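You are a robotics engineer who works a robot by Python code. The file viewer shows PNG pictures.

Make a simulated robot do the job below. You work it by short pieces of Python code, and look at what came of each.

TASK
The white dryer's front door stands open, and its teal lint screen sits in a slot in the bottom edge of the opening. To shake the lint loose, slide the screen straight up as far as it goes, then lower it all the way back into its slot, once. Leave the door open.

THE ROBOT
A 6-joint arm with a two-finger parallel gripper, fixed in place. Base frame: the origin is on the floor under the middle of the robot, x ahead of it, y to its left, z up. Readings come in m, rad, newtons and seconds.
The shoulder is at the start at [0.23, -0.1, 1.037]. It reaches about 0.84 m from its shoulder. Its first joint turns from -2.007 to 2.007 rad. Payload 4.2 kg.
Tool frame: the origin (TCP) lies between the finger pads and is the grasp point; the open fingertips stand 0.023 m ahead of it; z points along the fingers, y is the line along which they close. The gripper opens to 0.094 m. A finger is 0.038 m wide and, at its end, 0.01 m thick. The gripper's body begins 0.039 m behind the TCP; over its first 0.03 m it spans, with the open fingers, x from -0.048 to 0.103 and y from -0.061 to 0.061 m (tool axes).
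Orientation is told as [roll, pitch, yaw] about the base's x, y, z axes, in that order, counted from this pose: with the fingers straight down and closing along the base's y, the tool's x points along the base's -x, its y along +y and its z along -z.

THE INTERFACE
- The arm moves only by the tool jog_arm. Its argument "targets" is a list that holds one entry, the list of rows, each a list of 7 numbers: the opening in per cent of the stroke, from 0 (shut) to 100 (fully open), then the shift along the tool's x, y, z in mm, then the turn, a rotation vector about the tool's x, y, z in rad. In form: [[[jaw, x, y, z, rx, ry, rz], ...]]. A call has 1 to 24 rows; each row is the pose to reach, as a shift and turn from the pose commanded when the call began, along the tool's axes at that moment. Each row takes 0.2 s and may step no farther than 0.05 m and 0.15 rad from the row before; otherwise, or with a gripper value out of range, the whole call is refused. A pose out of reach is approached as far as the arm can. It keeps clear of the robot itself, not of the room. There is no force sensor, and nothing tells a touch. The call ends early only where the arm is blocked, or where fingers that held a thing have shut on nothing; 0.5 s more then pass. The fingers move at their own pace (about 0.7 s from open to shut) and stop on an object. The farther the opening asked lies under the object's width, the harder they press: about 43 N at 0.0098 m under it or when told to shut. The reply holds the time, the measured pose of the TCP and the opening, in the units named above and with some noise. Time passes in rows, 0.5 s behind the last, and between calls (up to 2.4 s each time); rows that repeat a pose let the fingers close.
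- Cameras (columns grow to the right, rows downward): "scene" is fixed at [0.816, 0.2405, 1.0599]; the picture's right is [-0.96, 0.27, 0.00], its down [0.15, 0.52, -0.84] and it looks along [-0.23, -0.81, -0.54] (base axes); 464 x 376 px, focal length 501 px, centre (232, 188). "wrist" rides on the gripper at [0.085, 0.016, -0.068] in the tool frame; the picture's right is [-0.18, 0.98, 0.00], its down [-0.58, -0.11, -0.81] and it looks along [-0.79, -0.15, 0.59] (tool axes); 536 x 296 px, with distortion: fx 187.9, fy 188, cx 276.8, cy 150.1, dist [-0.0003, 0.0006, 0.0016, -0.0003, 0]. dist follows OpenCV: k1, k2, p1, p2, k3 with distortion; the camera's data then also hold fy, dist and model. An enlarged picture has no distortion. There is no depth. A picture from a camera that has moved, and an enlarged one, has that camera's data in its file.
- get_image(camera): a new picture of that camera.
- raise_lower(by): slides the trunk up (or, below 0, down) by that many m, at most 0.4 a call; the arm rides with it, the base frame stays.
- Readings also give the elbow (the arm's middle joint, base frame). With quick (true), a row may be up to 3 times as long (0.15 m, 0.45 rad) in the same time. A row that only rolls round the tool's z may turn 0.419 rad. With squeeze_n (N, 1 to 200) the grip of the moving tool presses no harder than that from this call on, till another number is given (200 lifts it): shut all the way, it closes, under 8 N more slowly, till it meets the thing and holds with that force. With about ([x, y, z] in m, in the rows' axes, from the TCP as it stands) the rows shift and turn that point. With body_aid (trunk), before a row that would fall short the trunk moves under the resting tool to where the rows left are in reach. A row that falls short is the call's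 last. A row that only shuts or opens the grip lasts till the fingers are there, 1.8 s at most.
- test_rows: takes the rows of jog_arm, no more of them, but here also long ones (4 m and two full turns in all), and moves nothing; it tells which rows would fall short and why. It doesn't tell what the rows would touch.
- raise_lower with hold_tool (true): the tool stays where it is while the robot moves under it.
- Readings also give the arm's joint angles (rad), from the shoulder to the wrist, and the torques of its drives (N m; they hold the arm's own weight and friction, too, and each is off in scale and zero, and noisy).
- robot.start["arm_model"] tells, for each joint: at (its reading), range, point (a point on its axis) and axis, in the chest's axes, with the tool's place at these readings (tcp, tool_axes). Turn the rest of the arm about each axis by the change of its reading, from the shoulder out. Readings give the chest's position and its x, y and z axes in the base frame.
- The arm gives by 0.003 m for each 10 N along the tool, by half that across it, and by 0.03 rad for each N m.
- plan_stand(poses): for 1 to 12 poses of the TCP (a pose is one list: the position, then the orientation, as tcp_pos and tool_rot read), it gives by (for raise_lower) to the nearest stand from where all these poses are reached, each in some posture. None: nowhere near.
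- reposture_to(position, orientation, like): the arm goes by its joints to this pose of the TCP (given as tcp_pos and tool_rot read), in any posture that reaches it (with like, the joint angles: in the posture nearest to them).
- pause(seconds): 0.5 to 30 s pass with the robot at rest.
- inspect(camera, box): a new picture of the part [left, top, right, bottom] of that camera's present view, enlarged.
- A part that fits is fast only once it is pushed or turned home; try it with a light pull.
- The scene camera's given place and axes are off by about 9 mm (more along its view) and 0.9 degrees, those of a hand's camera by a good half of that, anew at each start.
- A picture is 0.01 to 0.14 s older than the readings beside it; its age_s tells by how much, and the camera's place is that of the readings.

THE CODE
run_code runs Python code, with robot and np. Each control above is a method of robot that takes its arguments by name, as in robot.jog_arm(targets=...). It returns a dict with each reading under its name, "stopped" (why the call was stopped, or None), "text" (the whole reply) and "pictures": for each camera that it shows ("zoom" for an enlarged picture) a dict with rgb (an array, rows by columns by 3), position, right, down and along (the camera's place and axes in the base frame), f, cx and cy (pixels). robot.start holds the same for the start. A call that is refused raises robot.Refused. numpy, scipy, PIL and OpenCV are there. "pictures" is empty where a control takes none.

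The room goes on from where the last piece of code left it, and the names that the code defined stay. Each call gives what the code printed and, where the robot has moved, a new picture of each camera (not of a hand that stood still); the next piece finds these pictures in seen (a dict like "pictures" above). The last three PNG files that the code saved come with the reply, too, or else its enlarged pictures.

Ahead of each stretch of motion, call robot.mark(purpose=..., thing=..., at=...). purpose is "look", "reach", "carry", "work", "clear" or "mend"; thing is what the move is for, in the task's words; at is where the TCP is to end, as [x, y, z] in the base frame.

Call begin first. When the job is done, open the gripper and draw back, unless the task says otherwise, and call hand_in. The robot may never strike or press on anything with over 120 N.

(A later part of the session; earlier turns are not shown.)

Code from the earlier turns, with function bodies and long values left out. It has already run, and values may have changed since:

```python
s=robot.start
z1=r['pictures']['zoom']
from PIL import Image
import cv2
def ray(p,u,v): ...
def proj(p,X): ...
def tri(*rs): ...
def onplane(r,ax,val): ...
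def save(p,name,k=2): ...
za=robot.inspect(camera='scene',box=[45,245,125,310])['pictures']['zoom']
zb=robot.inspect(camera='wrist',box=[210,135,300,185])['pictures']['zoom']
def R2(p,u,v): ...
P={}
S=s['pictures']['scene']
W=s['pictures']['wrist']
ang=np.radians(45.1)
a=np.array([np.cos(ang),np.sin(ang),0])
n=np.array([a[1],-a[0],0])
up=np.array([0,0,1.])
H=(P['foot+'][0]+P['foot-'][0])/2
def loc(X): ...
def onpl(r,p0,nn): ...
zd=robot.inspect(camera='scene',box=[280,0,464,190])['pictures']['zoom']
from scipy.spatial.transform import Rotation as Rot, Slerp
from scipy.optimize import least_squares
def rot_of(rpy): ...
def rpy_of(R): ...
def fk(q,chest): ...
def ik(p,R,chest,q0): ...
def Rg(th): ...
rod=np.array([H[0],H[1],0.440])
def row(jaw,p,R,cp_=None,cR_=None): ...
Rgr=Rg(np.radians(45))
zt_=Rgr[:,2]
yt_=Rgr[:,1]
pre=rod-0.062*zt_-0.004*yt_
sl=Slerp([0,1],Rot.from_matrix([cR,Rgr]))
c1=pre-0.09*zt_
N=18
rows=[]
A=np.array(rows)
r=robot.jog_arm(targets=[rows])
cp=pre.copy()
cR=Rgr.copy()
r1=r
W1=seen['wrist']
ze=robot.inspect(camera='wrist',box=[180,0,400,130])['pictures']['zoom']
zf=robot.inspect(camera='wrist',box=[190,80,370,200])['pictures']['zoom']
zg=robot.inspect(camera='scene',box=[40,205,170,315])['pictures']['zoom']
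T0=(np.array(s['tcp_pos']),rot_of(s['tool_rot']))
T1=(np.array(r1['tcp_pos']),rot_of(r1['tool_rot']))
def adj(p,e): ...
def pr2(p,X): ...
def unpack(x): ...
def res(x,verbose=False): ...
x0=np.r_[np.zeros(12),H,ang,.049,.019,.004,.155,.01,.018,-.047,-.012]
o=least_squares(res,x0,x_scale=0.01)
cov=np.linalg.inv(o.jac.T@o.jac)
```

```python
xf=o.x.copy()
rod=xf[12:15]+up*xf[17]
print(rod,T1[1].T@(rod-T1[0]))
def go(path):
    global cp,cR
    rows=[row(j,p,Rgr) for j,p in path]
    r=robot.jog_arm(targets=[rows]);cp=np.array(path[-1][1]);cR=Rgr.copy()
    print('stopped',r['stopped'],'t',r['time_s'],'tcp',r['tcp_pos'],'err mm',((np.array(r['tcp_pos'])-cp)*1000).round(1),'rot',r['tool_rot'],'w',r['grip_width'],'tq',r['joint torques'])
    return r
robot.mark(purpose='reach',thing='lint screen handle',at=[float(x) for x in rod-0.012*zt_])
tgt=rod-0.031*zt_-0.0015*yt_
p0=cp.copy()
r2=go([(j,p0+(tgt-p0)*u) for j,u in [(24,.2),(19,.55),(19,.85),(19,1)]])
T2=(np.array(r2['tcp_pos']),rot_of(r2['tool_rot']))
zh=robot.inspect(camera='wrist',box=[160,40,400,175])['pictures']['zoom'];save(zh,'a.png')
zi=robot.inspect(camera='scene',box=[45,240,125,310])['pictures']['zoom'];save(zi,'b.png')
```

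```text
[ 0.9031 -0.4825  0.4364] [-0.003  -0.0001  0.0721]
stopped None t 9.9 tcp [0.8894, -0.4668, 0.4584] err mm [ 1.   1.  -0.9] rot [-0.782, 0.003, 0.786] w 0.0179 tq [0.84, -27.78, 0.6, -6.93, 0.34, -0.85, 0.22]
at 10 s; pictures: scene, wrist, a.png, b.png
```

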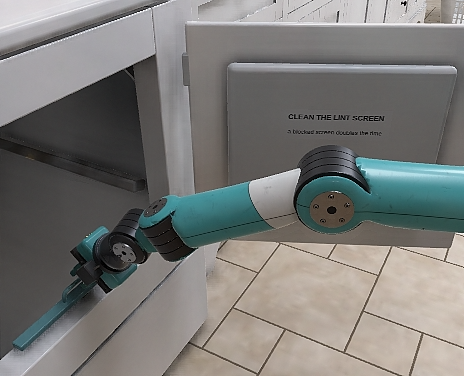

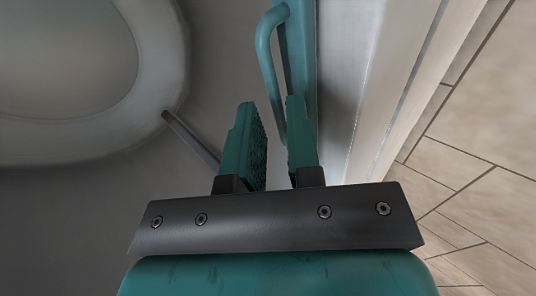

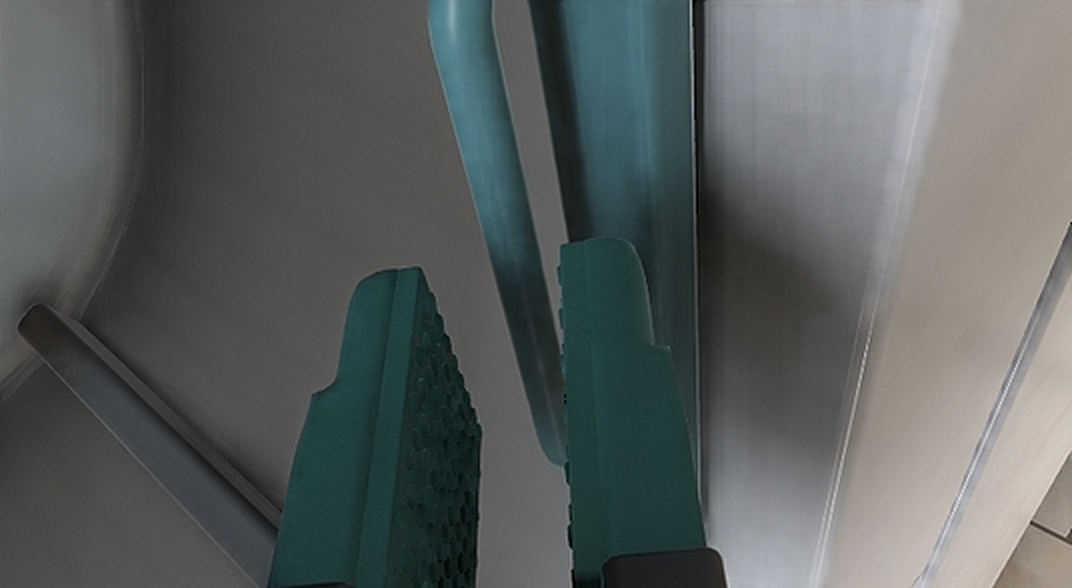

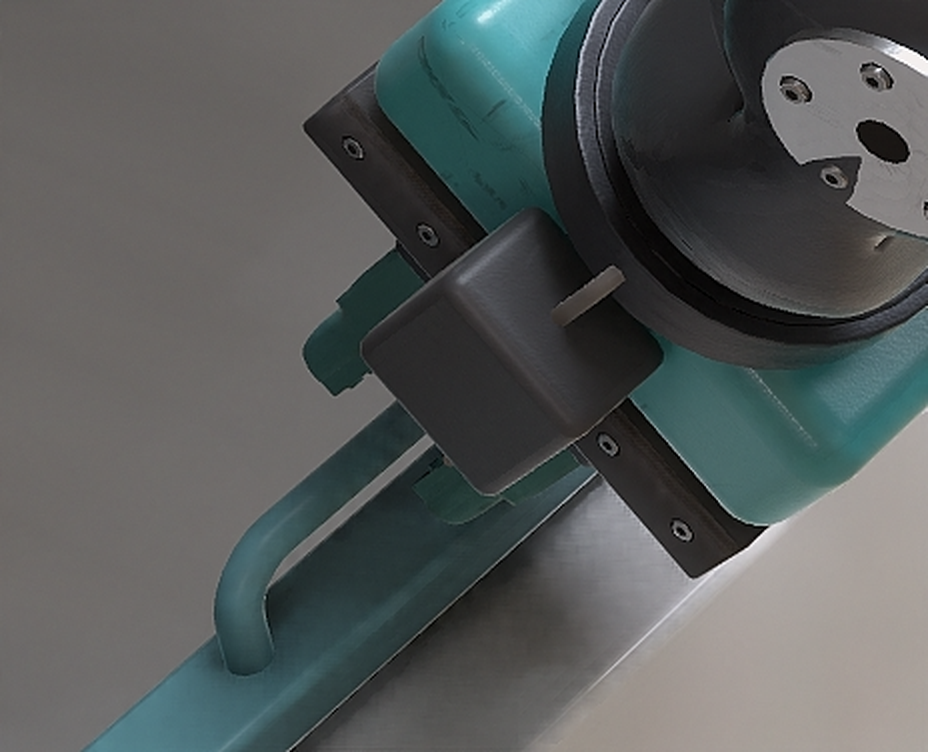

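```python
zj=robot.inspect(camera='wrist',box=[220,0,330,60])['pictures']['zoom']
def overlay(p,e,x,name,dz=0):
    es,ew,Hc,yaw,hl,hr,rr,bl,bw,fw,sf,sz=unpack(x)
    aa=np.array([np.cos(yaw),np.sin(yaw),0]);nn=np.array([aa[1],-aa[0],0]);L=lambda u,v,w:Hc+aa*u+nn*v+up*(w+dz)
    im=np.array(Image.fromarray(p['rgb']).resize((p['rgb'].shape[1]*2,p['rgb'].shape[0]*2),Image.LANCZOS));q=adj(p,e)
    for pts,c in [([L(hl,0,0),L(hl,0,hr),L(-hl,0,hr),L(-hl,0,0)],(255,0,0)),([L(-.08,bw,0),L(bl,bw,0),L(bl,-bw,0),L(-.08,-bw,0)],(255,255,0))]+[([L(sg*hl+rr*np.cos(t),rr*np.sin(t),0) for t in np.linspace(0,6.3,20)],(255,0,255)) for sg in (1,-1)]:
        cv2.polylines(im,[np.array([pr2(q,X) for X in pts]).round().astype(np.int32)],False,c,1)
    Image.fromarray(im).save(name)
overlay(zj,xf[6:12],xf,'a.png');overlay(zh,xf[6:12],xf,'b.png');overlay(zi,xf[:6],xf,'c.png')
print(T2[1].T@(rod-T2[0]))
```

```text
[0.0013 0.0008 0.0303]
at 10 s; pictures: a.png, b.png, c.png
```

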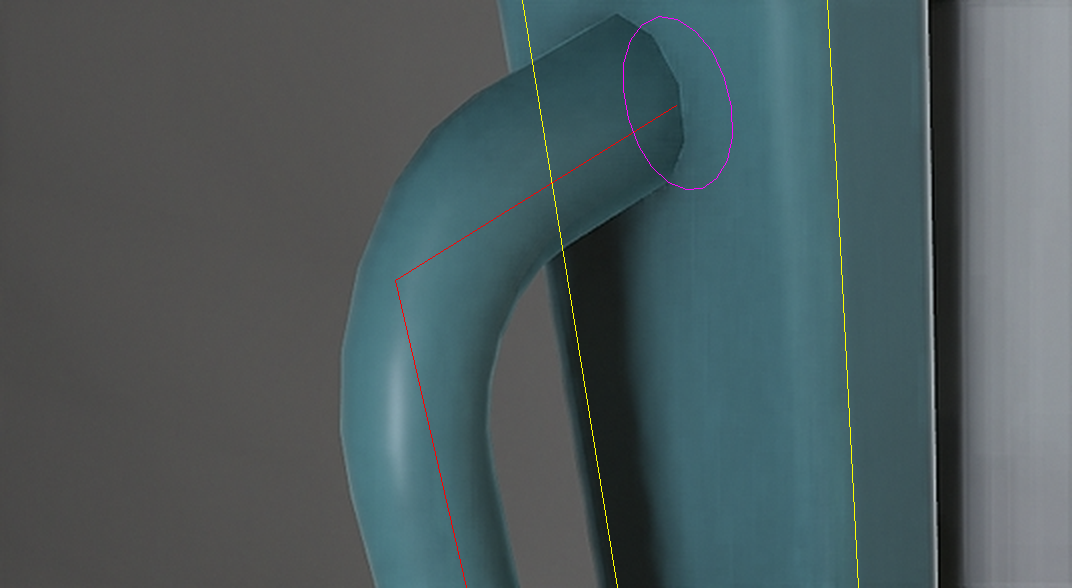

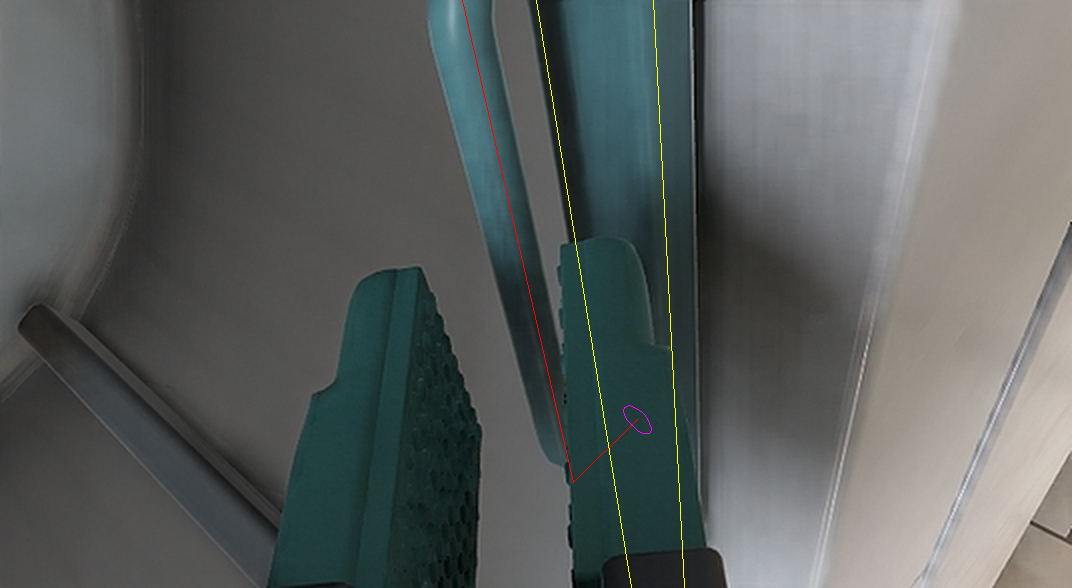

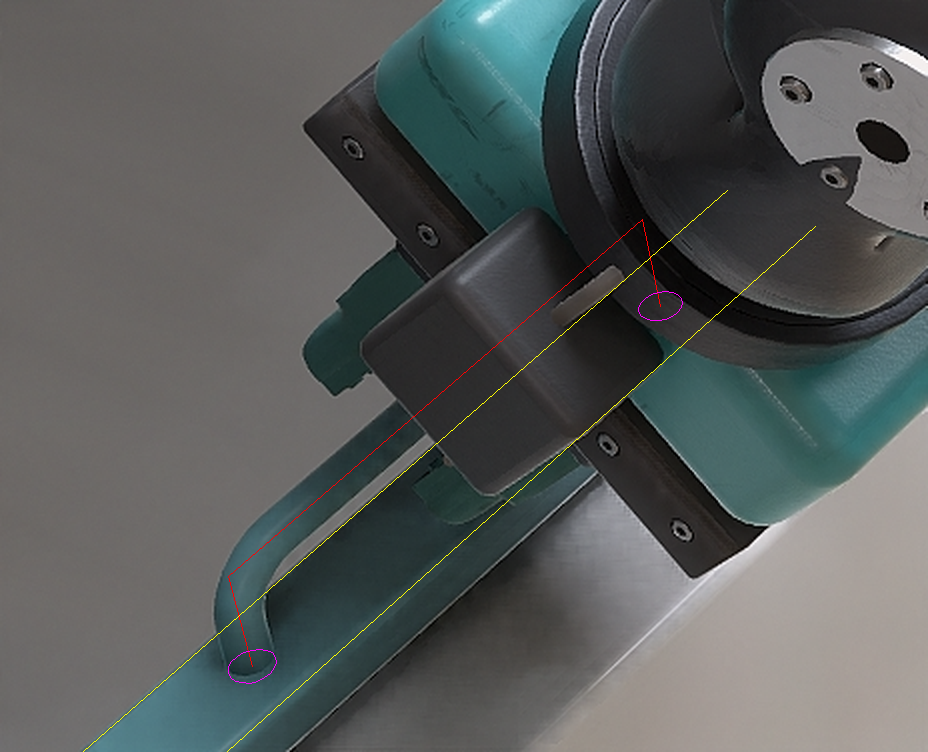

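```python
g=rod-0.013*zt_-0.0008*yt_
r3=go([(19,rod-0.024*zt_-0.0025*yt_),(19,rod-0.017*zt_-0.003*yt_),(19,rod-0.014*zt_-0.003*yt_),(0,g),(0,g),(0,g)])
zh=robot.inspect(camera='wrist',box=[160,30,400,190])['pictures']['zoom'];save(zh,'a.png')
zi=robot.inspect(camera='scene',box=[35,245,125,320])['pictures']['zoom'];overlay(zi,xf[:6],xf,'b.png')
```

```text
stopped None t 11.2 tcp [0.8981, -0.4737, 0.4458] err mm [ 1.1  2.7 -0.3] rot [-0.783, -0.003, 0.779] w 0.0073 tq [1.76, -28.28, 0.16, -8.08, 0.43, -1.68, 0.08]
at 11 s; pictures: scene, wrist, a.png, b.png
```

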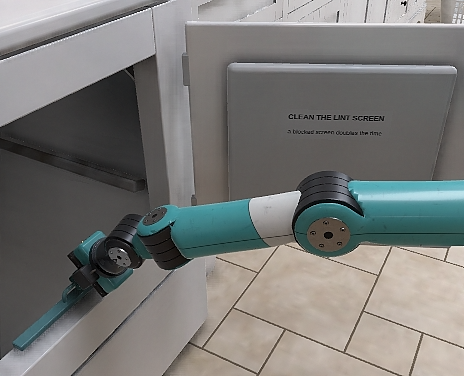

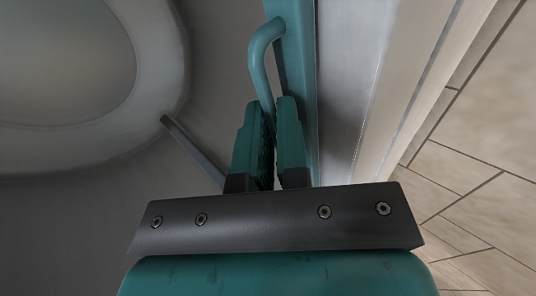

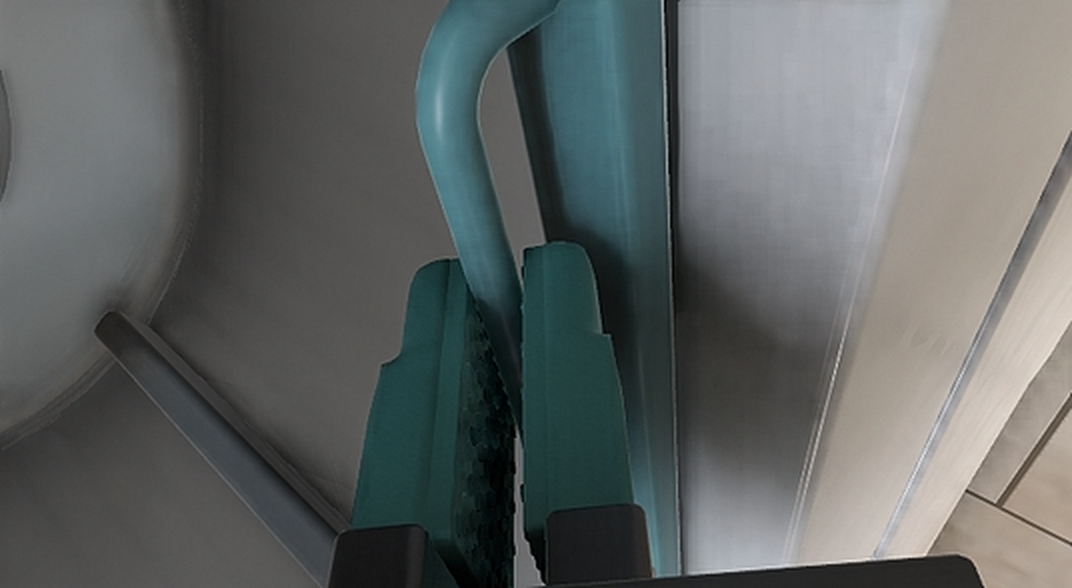

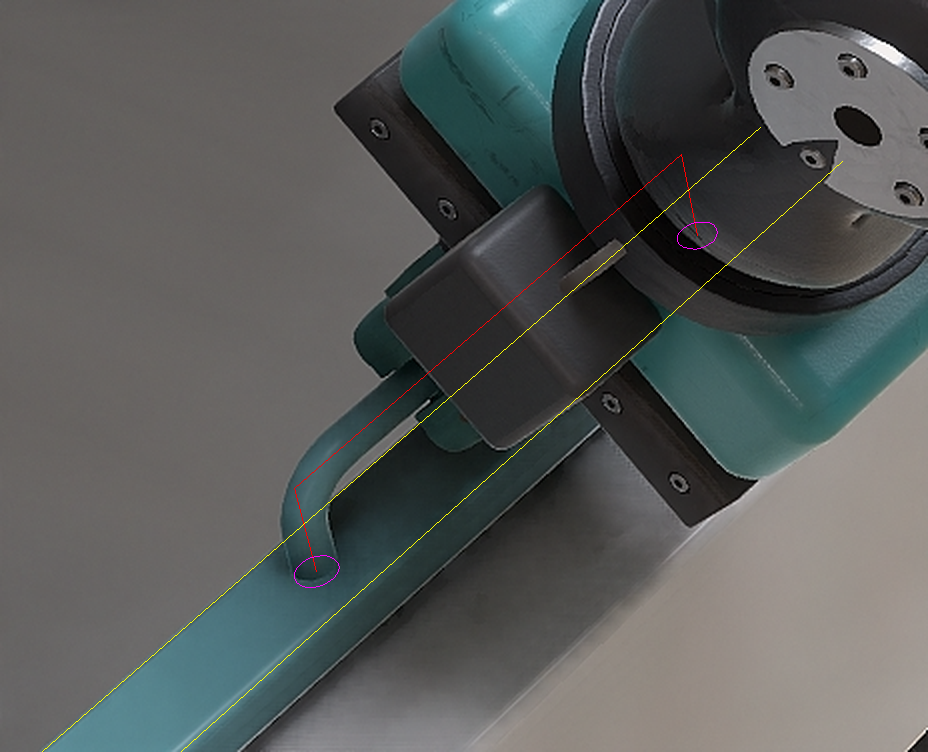

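```python
T3=(np.array(r3['tcp_pos']),rot_of(r3['tool_rot']))
print(T3[1].T@(rod-T3[0]))
zk=robot.inspect(camera='wrist',box=[220,0,330,60])['pictures']['zoom'];overlay(zk,xf[6:12],xf,'a.png')
zl=robot.inspect(camera='wrist',box=[220,80,330,140])['pictures']['zoom']
def saveg(p,name,gm=0.6):
    im=(255*(p['rgb']/255.)**gm).astype(np.uint8);save({'rgb':im},name)
saveg(zl,'b.png')
zm=robot.inspect(camera='scene',box=[45,255,115,312])['pictures']['zoom'];saveg(zm,'c.png')
Wg=seen['wrist'];Sg=seen['scene']
```

```text
[ 0.0026 -0.0003  0.0136]
at 11 s; pictures: a.png, b.png, c.png
```

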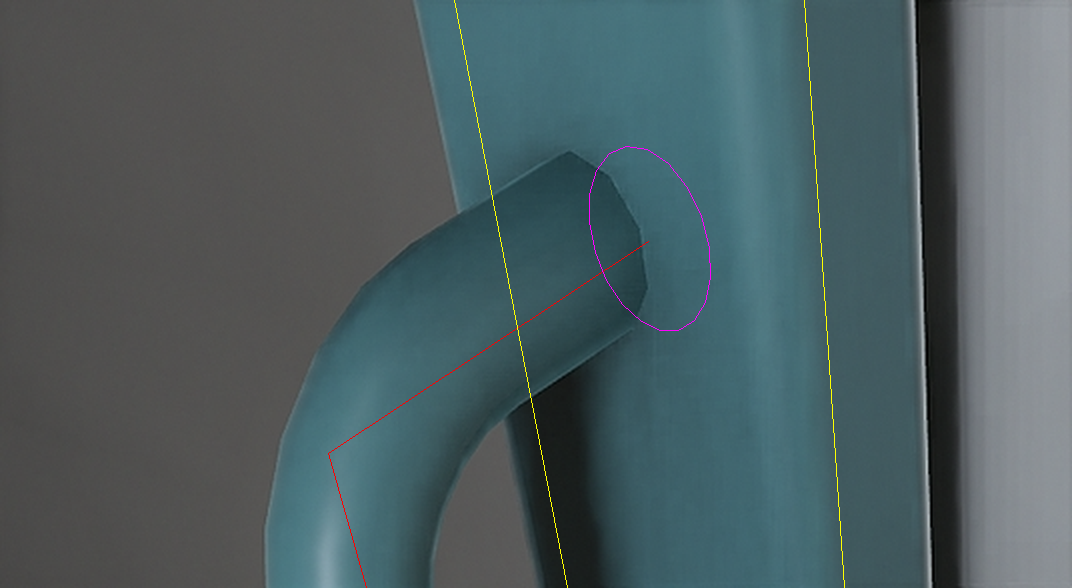

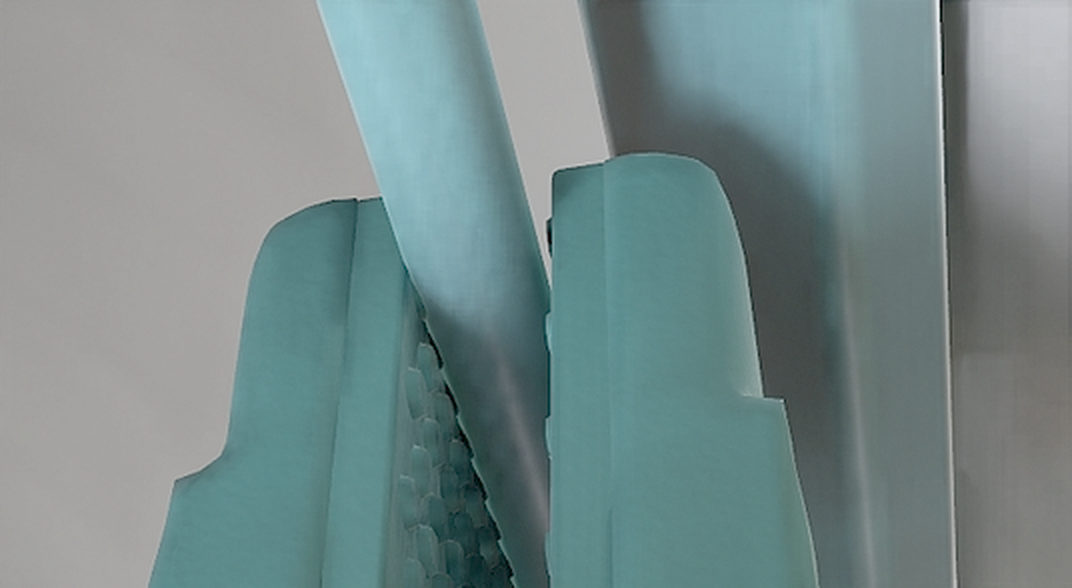

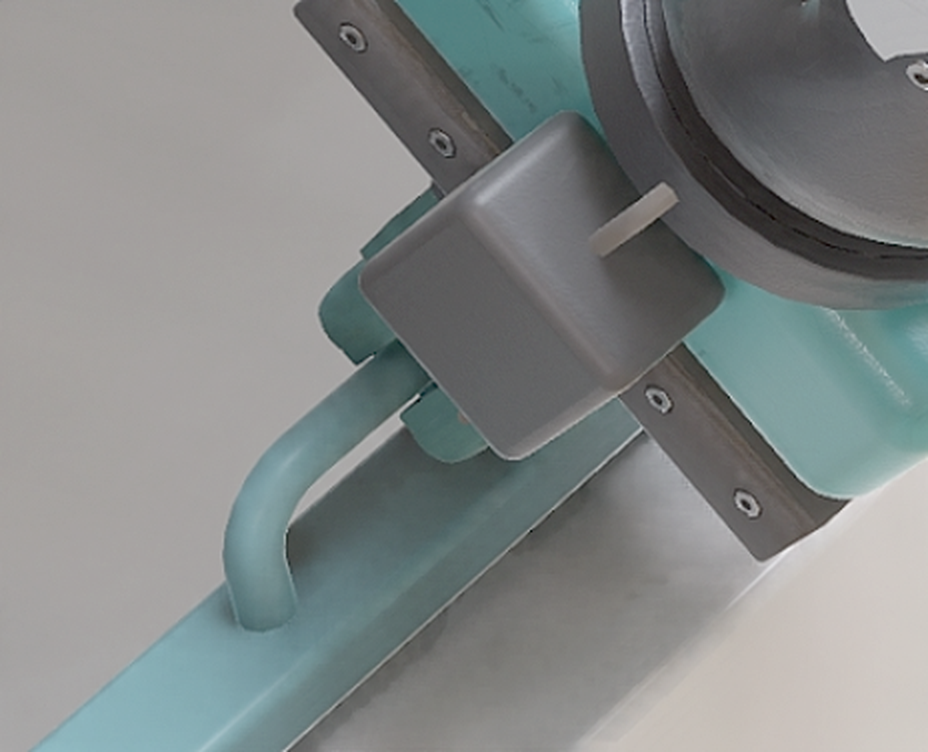

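```python
robot.mark(purpose='work',thing='lint screen',at=[float(x) for x in g+0.12*up])
g2=g+0.001*a
r4=go([(0,g2+up*h) for h in (.005,.015,.028,.040,.050)])
zi=robot.inspect(camera='scene',box=[0,200,200,362])['pictures']['zoom'];overlay(zi,xf[:6],xf,'b.png',dz=0.05)
```

```text
stopped None t 12.6 tcp [0.896, -0.4747, 0.4907] err mm [-1.7  1.  -5.4] rot [-0.782, -0.006, 0.78] w 0.0073 tq [1.8, -30.54, 0.33, -9.66, 0.64, -1.69, -0.04]
at 13 s; pictures: scene, wrist, b.png
```

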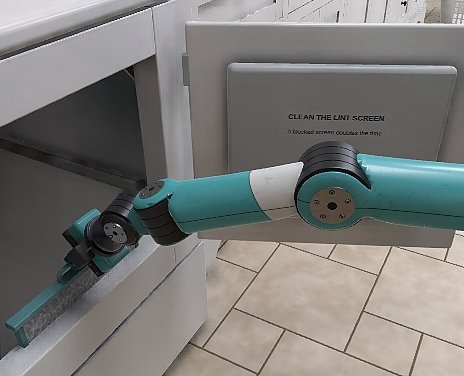

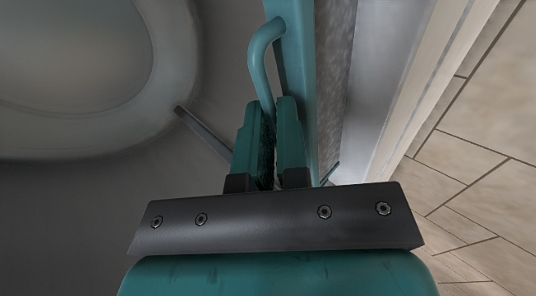

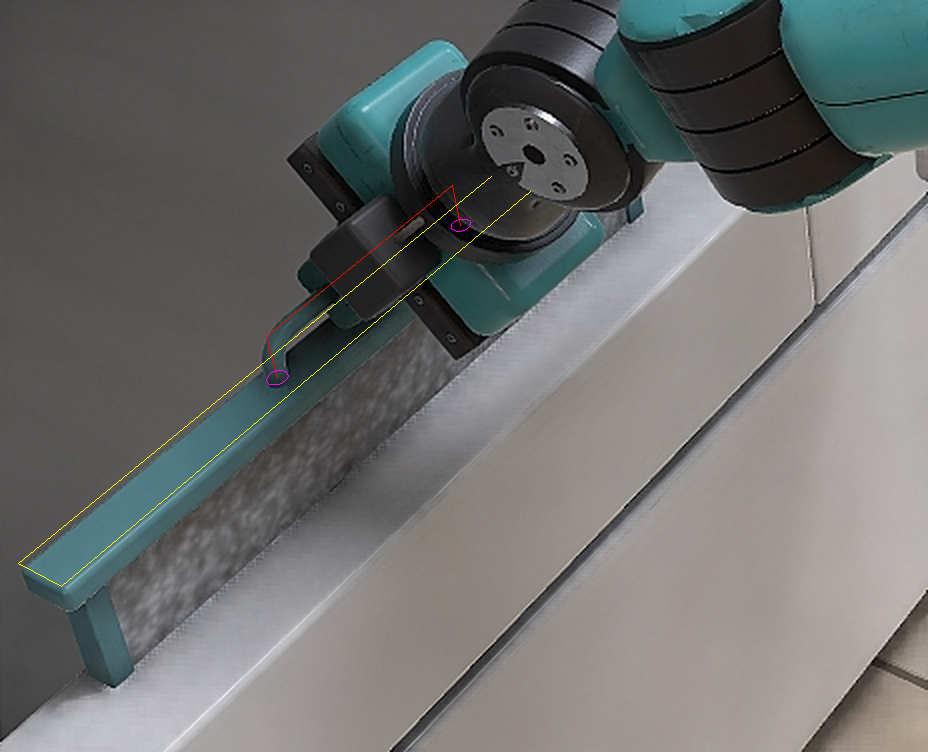

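```python
h=0.05;last=r4;log=[]
while h<0.135:
    rr_=go([(0,g2+up*(h+d)) for d in (.0075,.015)]);h+=.015
    log.append((h,rr_))
    dz=rr_['tcp_pos'][2]-last['tcp_pos'][2];last=rr_
    print('  h',round(h,3),'dz',round(dz,4))
    if rr_['stopped'] or dz<0.009 or rr_['joint torques'][1]<-38 or rr_['grip_width']<0.005: break
zi=robot.inspect(camera='scene',box=[0,160,250,362])['pictures']['zoom'];overlay(zi,xf[:6],xf,'b.png',dz=last['tcp_pos'][2]-r3['tcp_pos'][2])
```

```text
stopped None t 13.2 tcp [0.8958, -0.4738, 0.5069] err mm [-1.9  1.9 -4.2] rot [-0.782, -0.006, 0.78] w 0.0073 tq [2.04, -31.44, 0.32, -9.25, 0.56, -1.9, -0.04]
  h 0.065 dz 0.0162
stopped None t 13.9 tcp [0.8964, -0.4745, 0.5236] err mm [-1.3  1.2 -2.5] rot [-0.782, -0.006, 0.78] w 0.0073 tq [0.86, -30.38, 0.54, -8.99, 0.28, -1.82, -0.03]
  h 0.08 dz 0.0167
stopped None t 14.7 tcp [0.8962, -0.4751, 0.5372] err mm [-1.5  0.6 -3.9] rot [-0.78, -0.006, 0.78] w 0.0073 tq [0.8, -31.79, 0.38, -11.12, 0.2, -2.44, -0.15]
  h 0.095 dz 0.0136
stopped None t 15.4 tcp [0.8965, -0.4761, 0.5526] err mm [-1.2 -0.4 -3.5] rot [-0.78, -0.006, 0.78] w 0.0073 tq [1.61, -31.04, 0.48, -10.02, 0.48, -1.91, -0.05]
  h 0.11 dz 0.0154
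stopped None t 16.0 tcp [0.8972, -0.4752, 0.5678] err mm [-0.5  0.5 -3.3] rot [-0.78, -0.006, 0.78] w 0.0073 tq [1.58, -30.47, 0.36, -9.4, 0.25, -2.02, -0.08]
  h 0.125 dz 0.0152
stopped None t 16.7 tcp [0.8977, -0.4748, 0.5835] err mm [-0.   0.9 -2.6] rot [-0.779, -0.007, 0.777] w 0.0073 tq [0.34, -30.64, 0.56, -9.4, 0.18, -1.97, -0.02]
  h 0.14 dz 0.0157
at 17 s; pictures: scene, wrist, b.png
```

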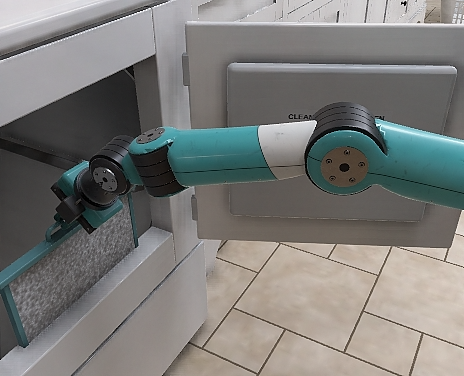

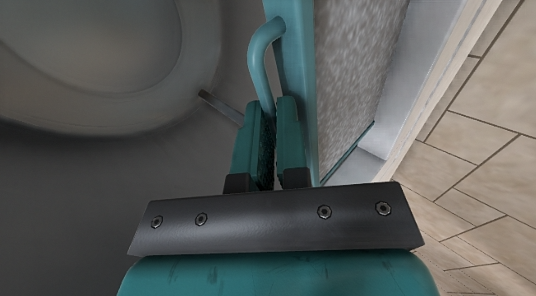

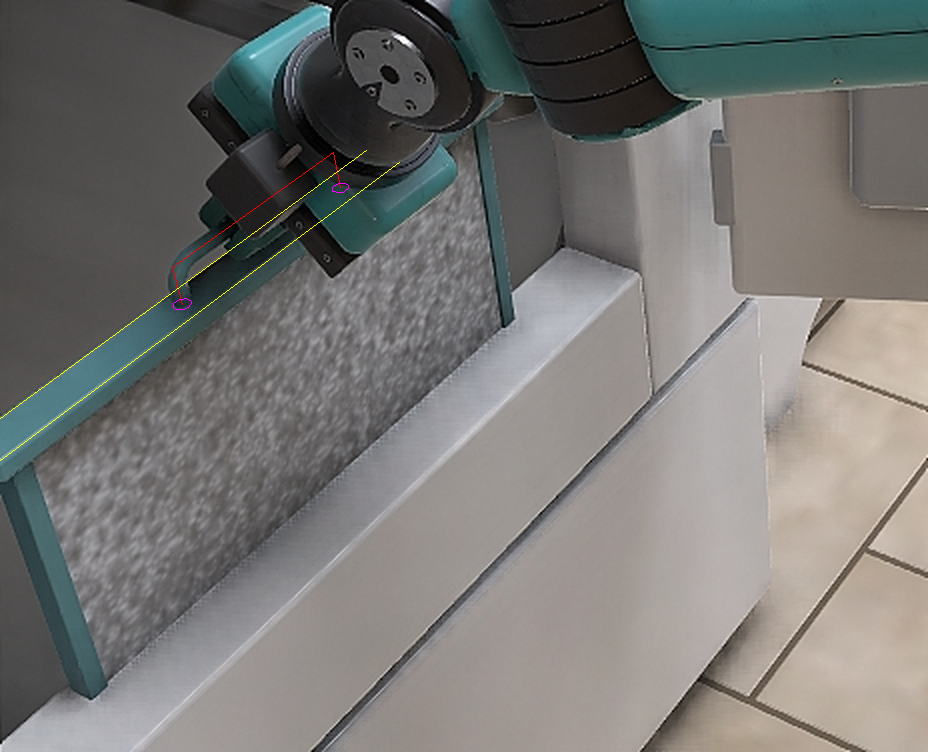

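```python
robot.mark(purpose='work',thing='lint screen',at=[float(x) for x in g+0.18*up])
while h<0.205:
    rr_=go([(0,g2+up*(h+d)) for d in (.006,.012)]);h+=.012
    log.append((h,rr_))
    dz=rr_['tcp_pos'][2]-last['tcp_pos'][2];last=rr_
    print('  h',round(h,3),'dz',round(dz,4))
    if rr_['stopped'] or dz<0.007 or rr_['joint torques'][1]<-37 or rr_['grip_width']<0.005: break
zi=robot.inspect(camera='scene',box=[0,120,300,362])['pictures']['zoom'];overlay(zi,xf[:6],xf,'b.png',dz=last['tcp_pos'][2]-r3['tcp_pos'][2])
```

```text
stopped None t 17.4 tcp [0.8975, -0.4752, 0.5863] err mm [ -0.2   0.5 -11.8] rot [-0.773, -0.004, 0.78] w 0.0073 tq [0.31, -42.74, 0.19, -16.04, 0.17, -4.03, -0.15]
  h 0.152 dz 0.0028
at 17 s; pictures: scene, wrist, b.png
```

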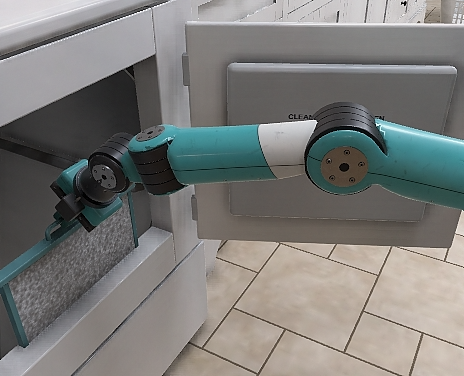

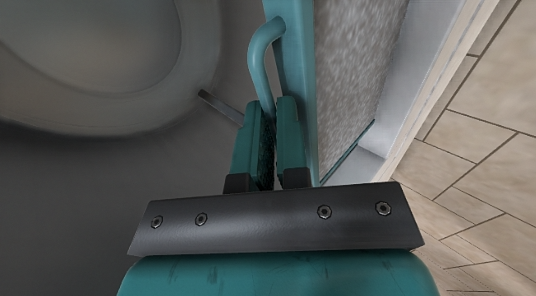

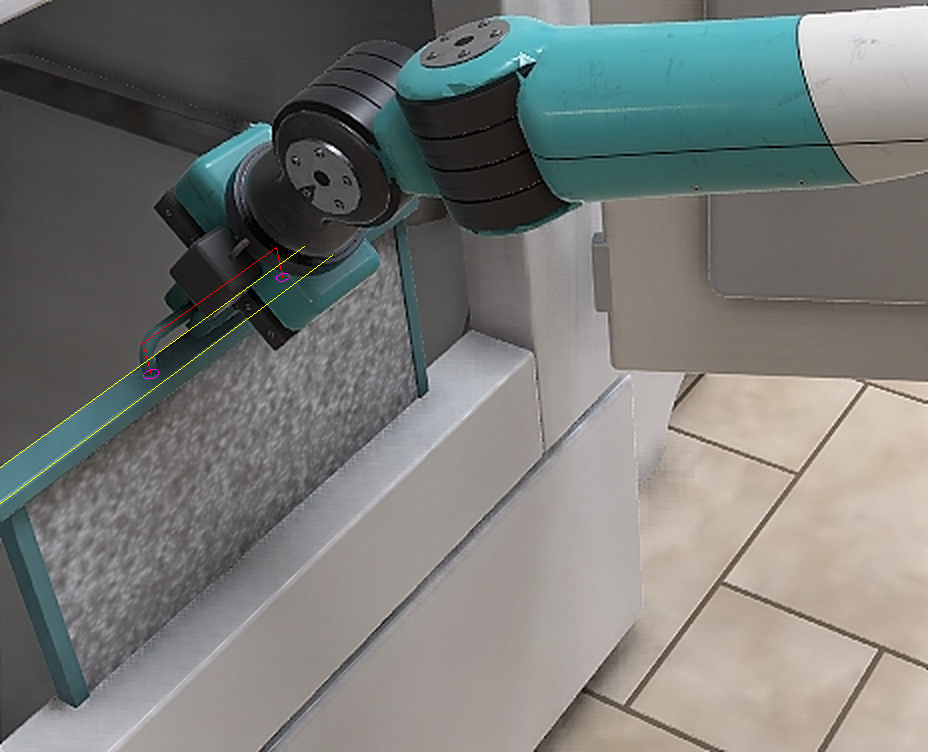

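```python
rr_=go([(0,g2+up*(h+.005))]);h+=.005
print(rr_['tcp_pos'][2]-last['tcp_pos'][2], rr_['tcp_pos'][2]-r3['tcp_pos'][2]);last=rr_
```

```text
stopped None t 17.8 tcp [0.8976, -0.4753, 0.5863] err mm [ -0.1   0.4 -16.8] rot [-0.765, -0.005, 0.778] w 0.0074 tq [0.35, -47.6, 0.2, -18.5, 0.29, -4.69, -0.22]
0.0 0.14050000000000007
at 18 s; pictures: scene, wrist
```

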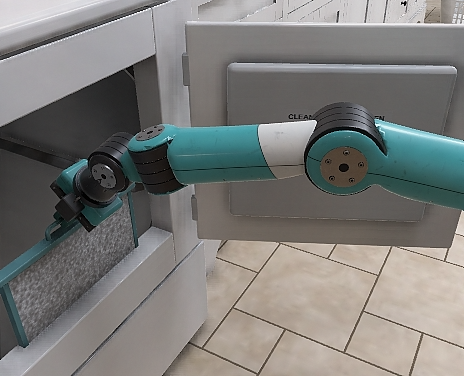

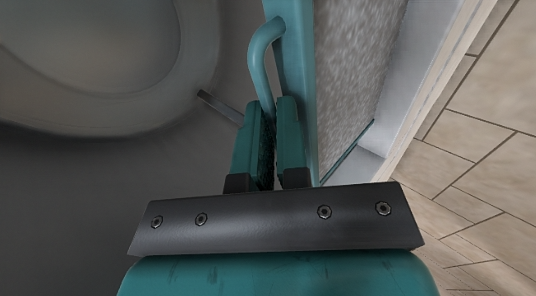

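```python
robot.mark(purpose='work',thing='lint screen',at=[float(x) for x in g2])
N=14
path=[]
for i in range(1,N+1):
    t=i/N;u=t*t*(3-2*t);path.append((0,g2+up*(h+(-0.006-h)*u)))
r5=go(path);h=-0.006
print(r5['tcp_pos'][2]-r3['tcp_pos'][2])
zn=robot.inspect(camera='scene',box=[0,220,170,370])['pictures']['zoom']
def cmp_(zn):
    A=z1['rgb'][250:360,10:140];B=zn['rgb'][250:360,10:140]
    save({'rgb':np.hstack([A,B])},'a.png',4)
    for I in (A,B):
        m=(I[...,1].astype(int)-I[...,0])>18;ys,xs=np.nonzero(m);print(m.sum(),xs.mean(),ys.mean())
cmp_(zn);save(zn,'b.png')
```

```text
stopped None t 20.9 tcp [0.8965, -0.4749, 0.4446] err mm [-1.2  0.8  4.5] rot [-0.788, -0.007, 0.777] w 0.0073 tq [-0.1, -18.72, 0.18, -5.23, -0.81, -1.19, 0.0]
-0.0011999999999999789
3435 71.05007278020379 34.34847161572053
3371 71.00682290121625 34.29991100563631
at 21 s; pictures: scene, wrist, a.png, b.png
```

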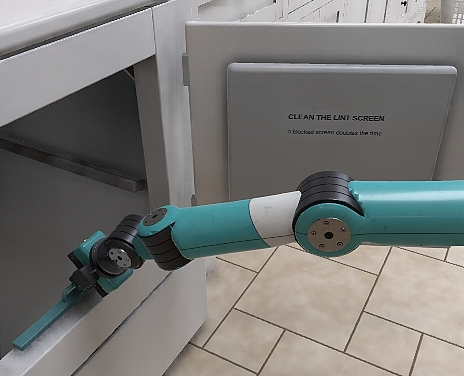

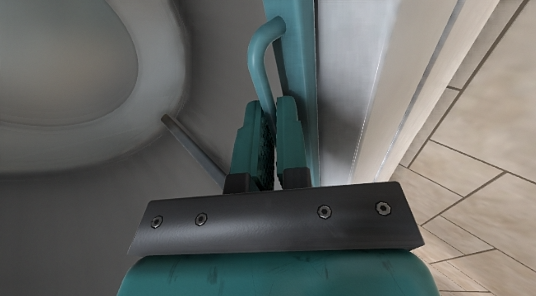

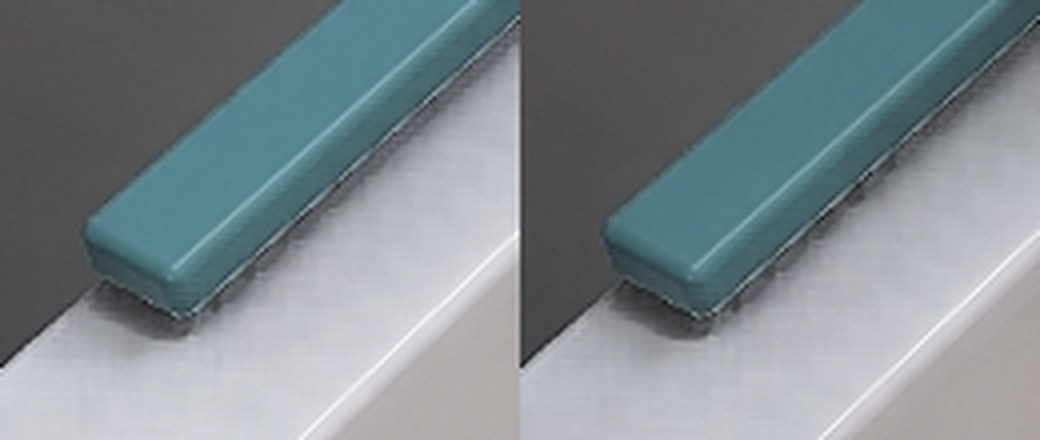

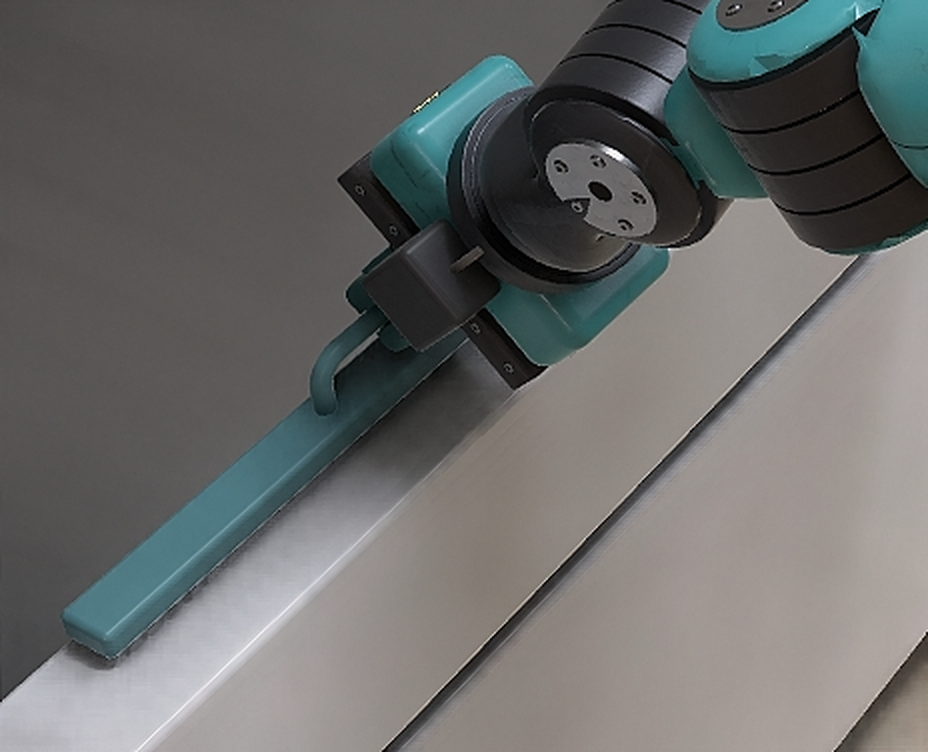

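```python
b=g2-0.002*yt_
end=b-0.17*n+0.09*up
robot.mark(purpose='clear',thing='lint screen',at=[float(x) for x in end])
path=[(20,g2-0.003*up),(20,g2-0.001*yt_),(20,b-0.005*zt_),(20,b-0.018*zt_),(20,b-0.040*zt_),(30,b-0.052*n+0.048*up),(60,b-0.085*n+0.066*up),(100,b-0.12*n+0.079*up),(100,b-0.148*n+0.086*up),(100,b-0.164*n+0.089*up),(100,end)]
print(robot.test_rows(targets=[[row(j,p,Rgr) for j,p in path]])['text'])
r6=go(path)
zn=robot.inspect(camera='scene',box=[0,220,170,370])['pictures']['zoom'];cmp_(zn);save(zn,'b.png')
Sn=robot.get_image(camera='scene')['pictures']['scene'];save({'rgb':np.hstack([S['rgb'],Sn['rgb']])},'c.png',1)
```

```text
every row is in reach
stopped None t 23.4 tcp [0.7781, -0.3574, 0.5365] err mm [-0.2 -0.7 -1. ] rot [-0.785, 0.0, 0.788] w 0.0936 tq [0.11, -21.17, 0.02, -5.9, 0.75, -0.74, 0.25]
3435 71.05007278020379 34.34847161572053
3406 71.20933646506165 34.211978860833824
at 23 s; pictures: scene, wrist, a.png, b.png, c.png
```

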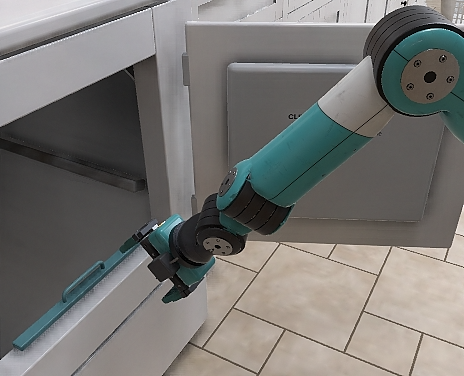

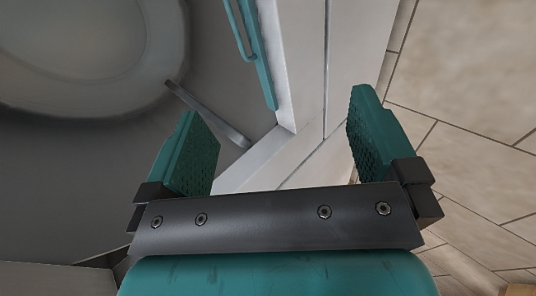

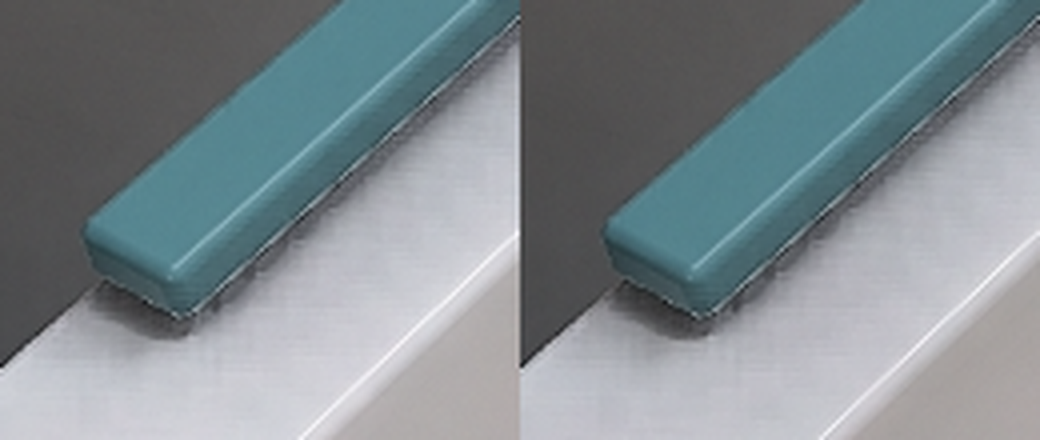

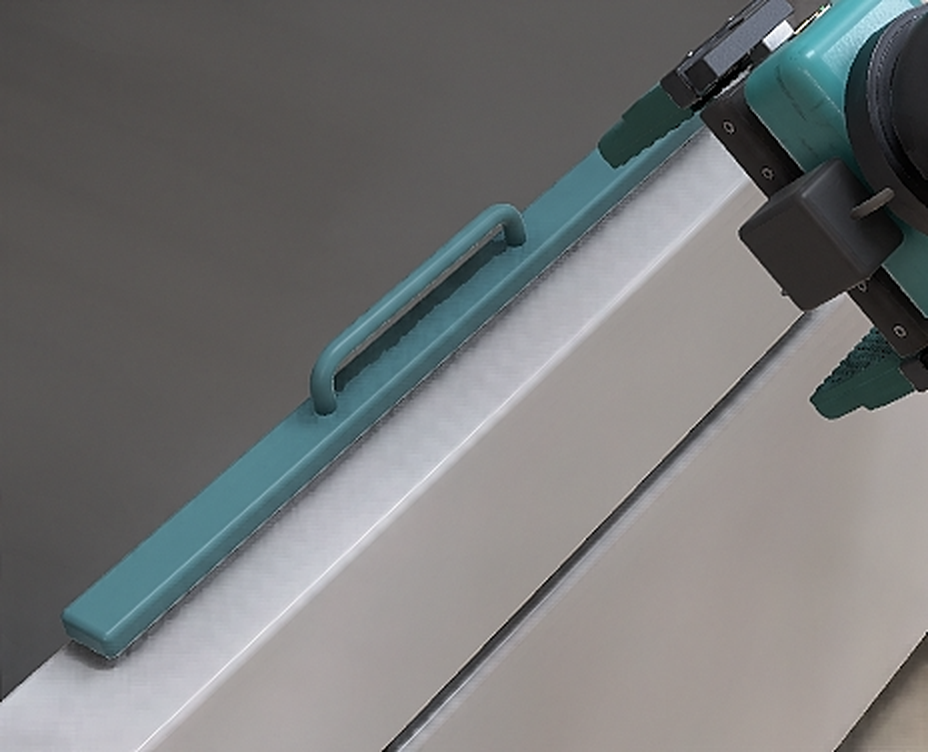

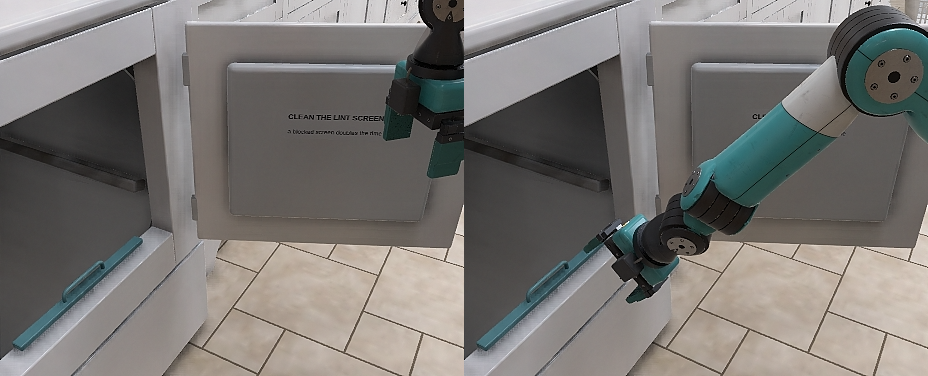

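Request:
hand_in()

```text
Handed in.
```

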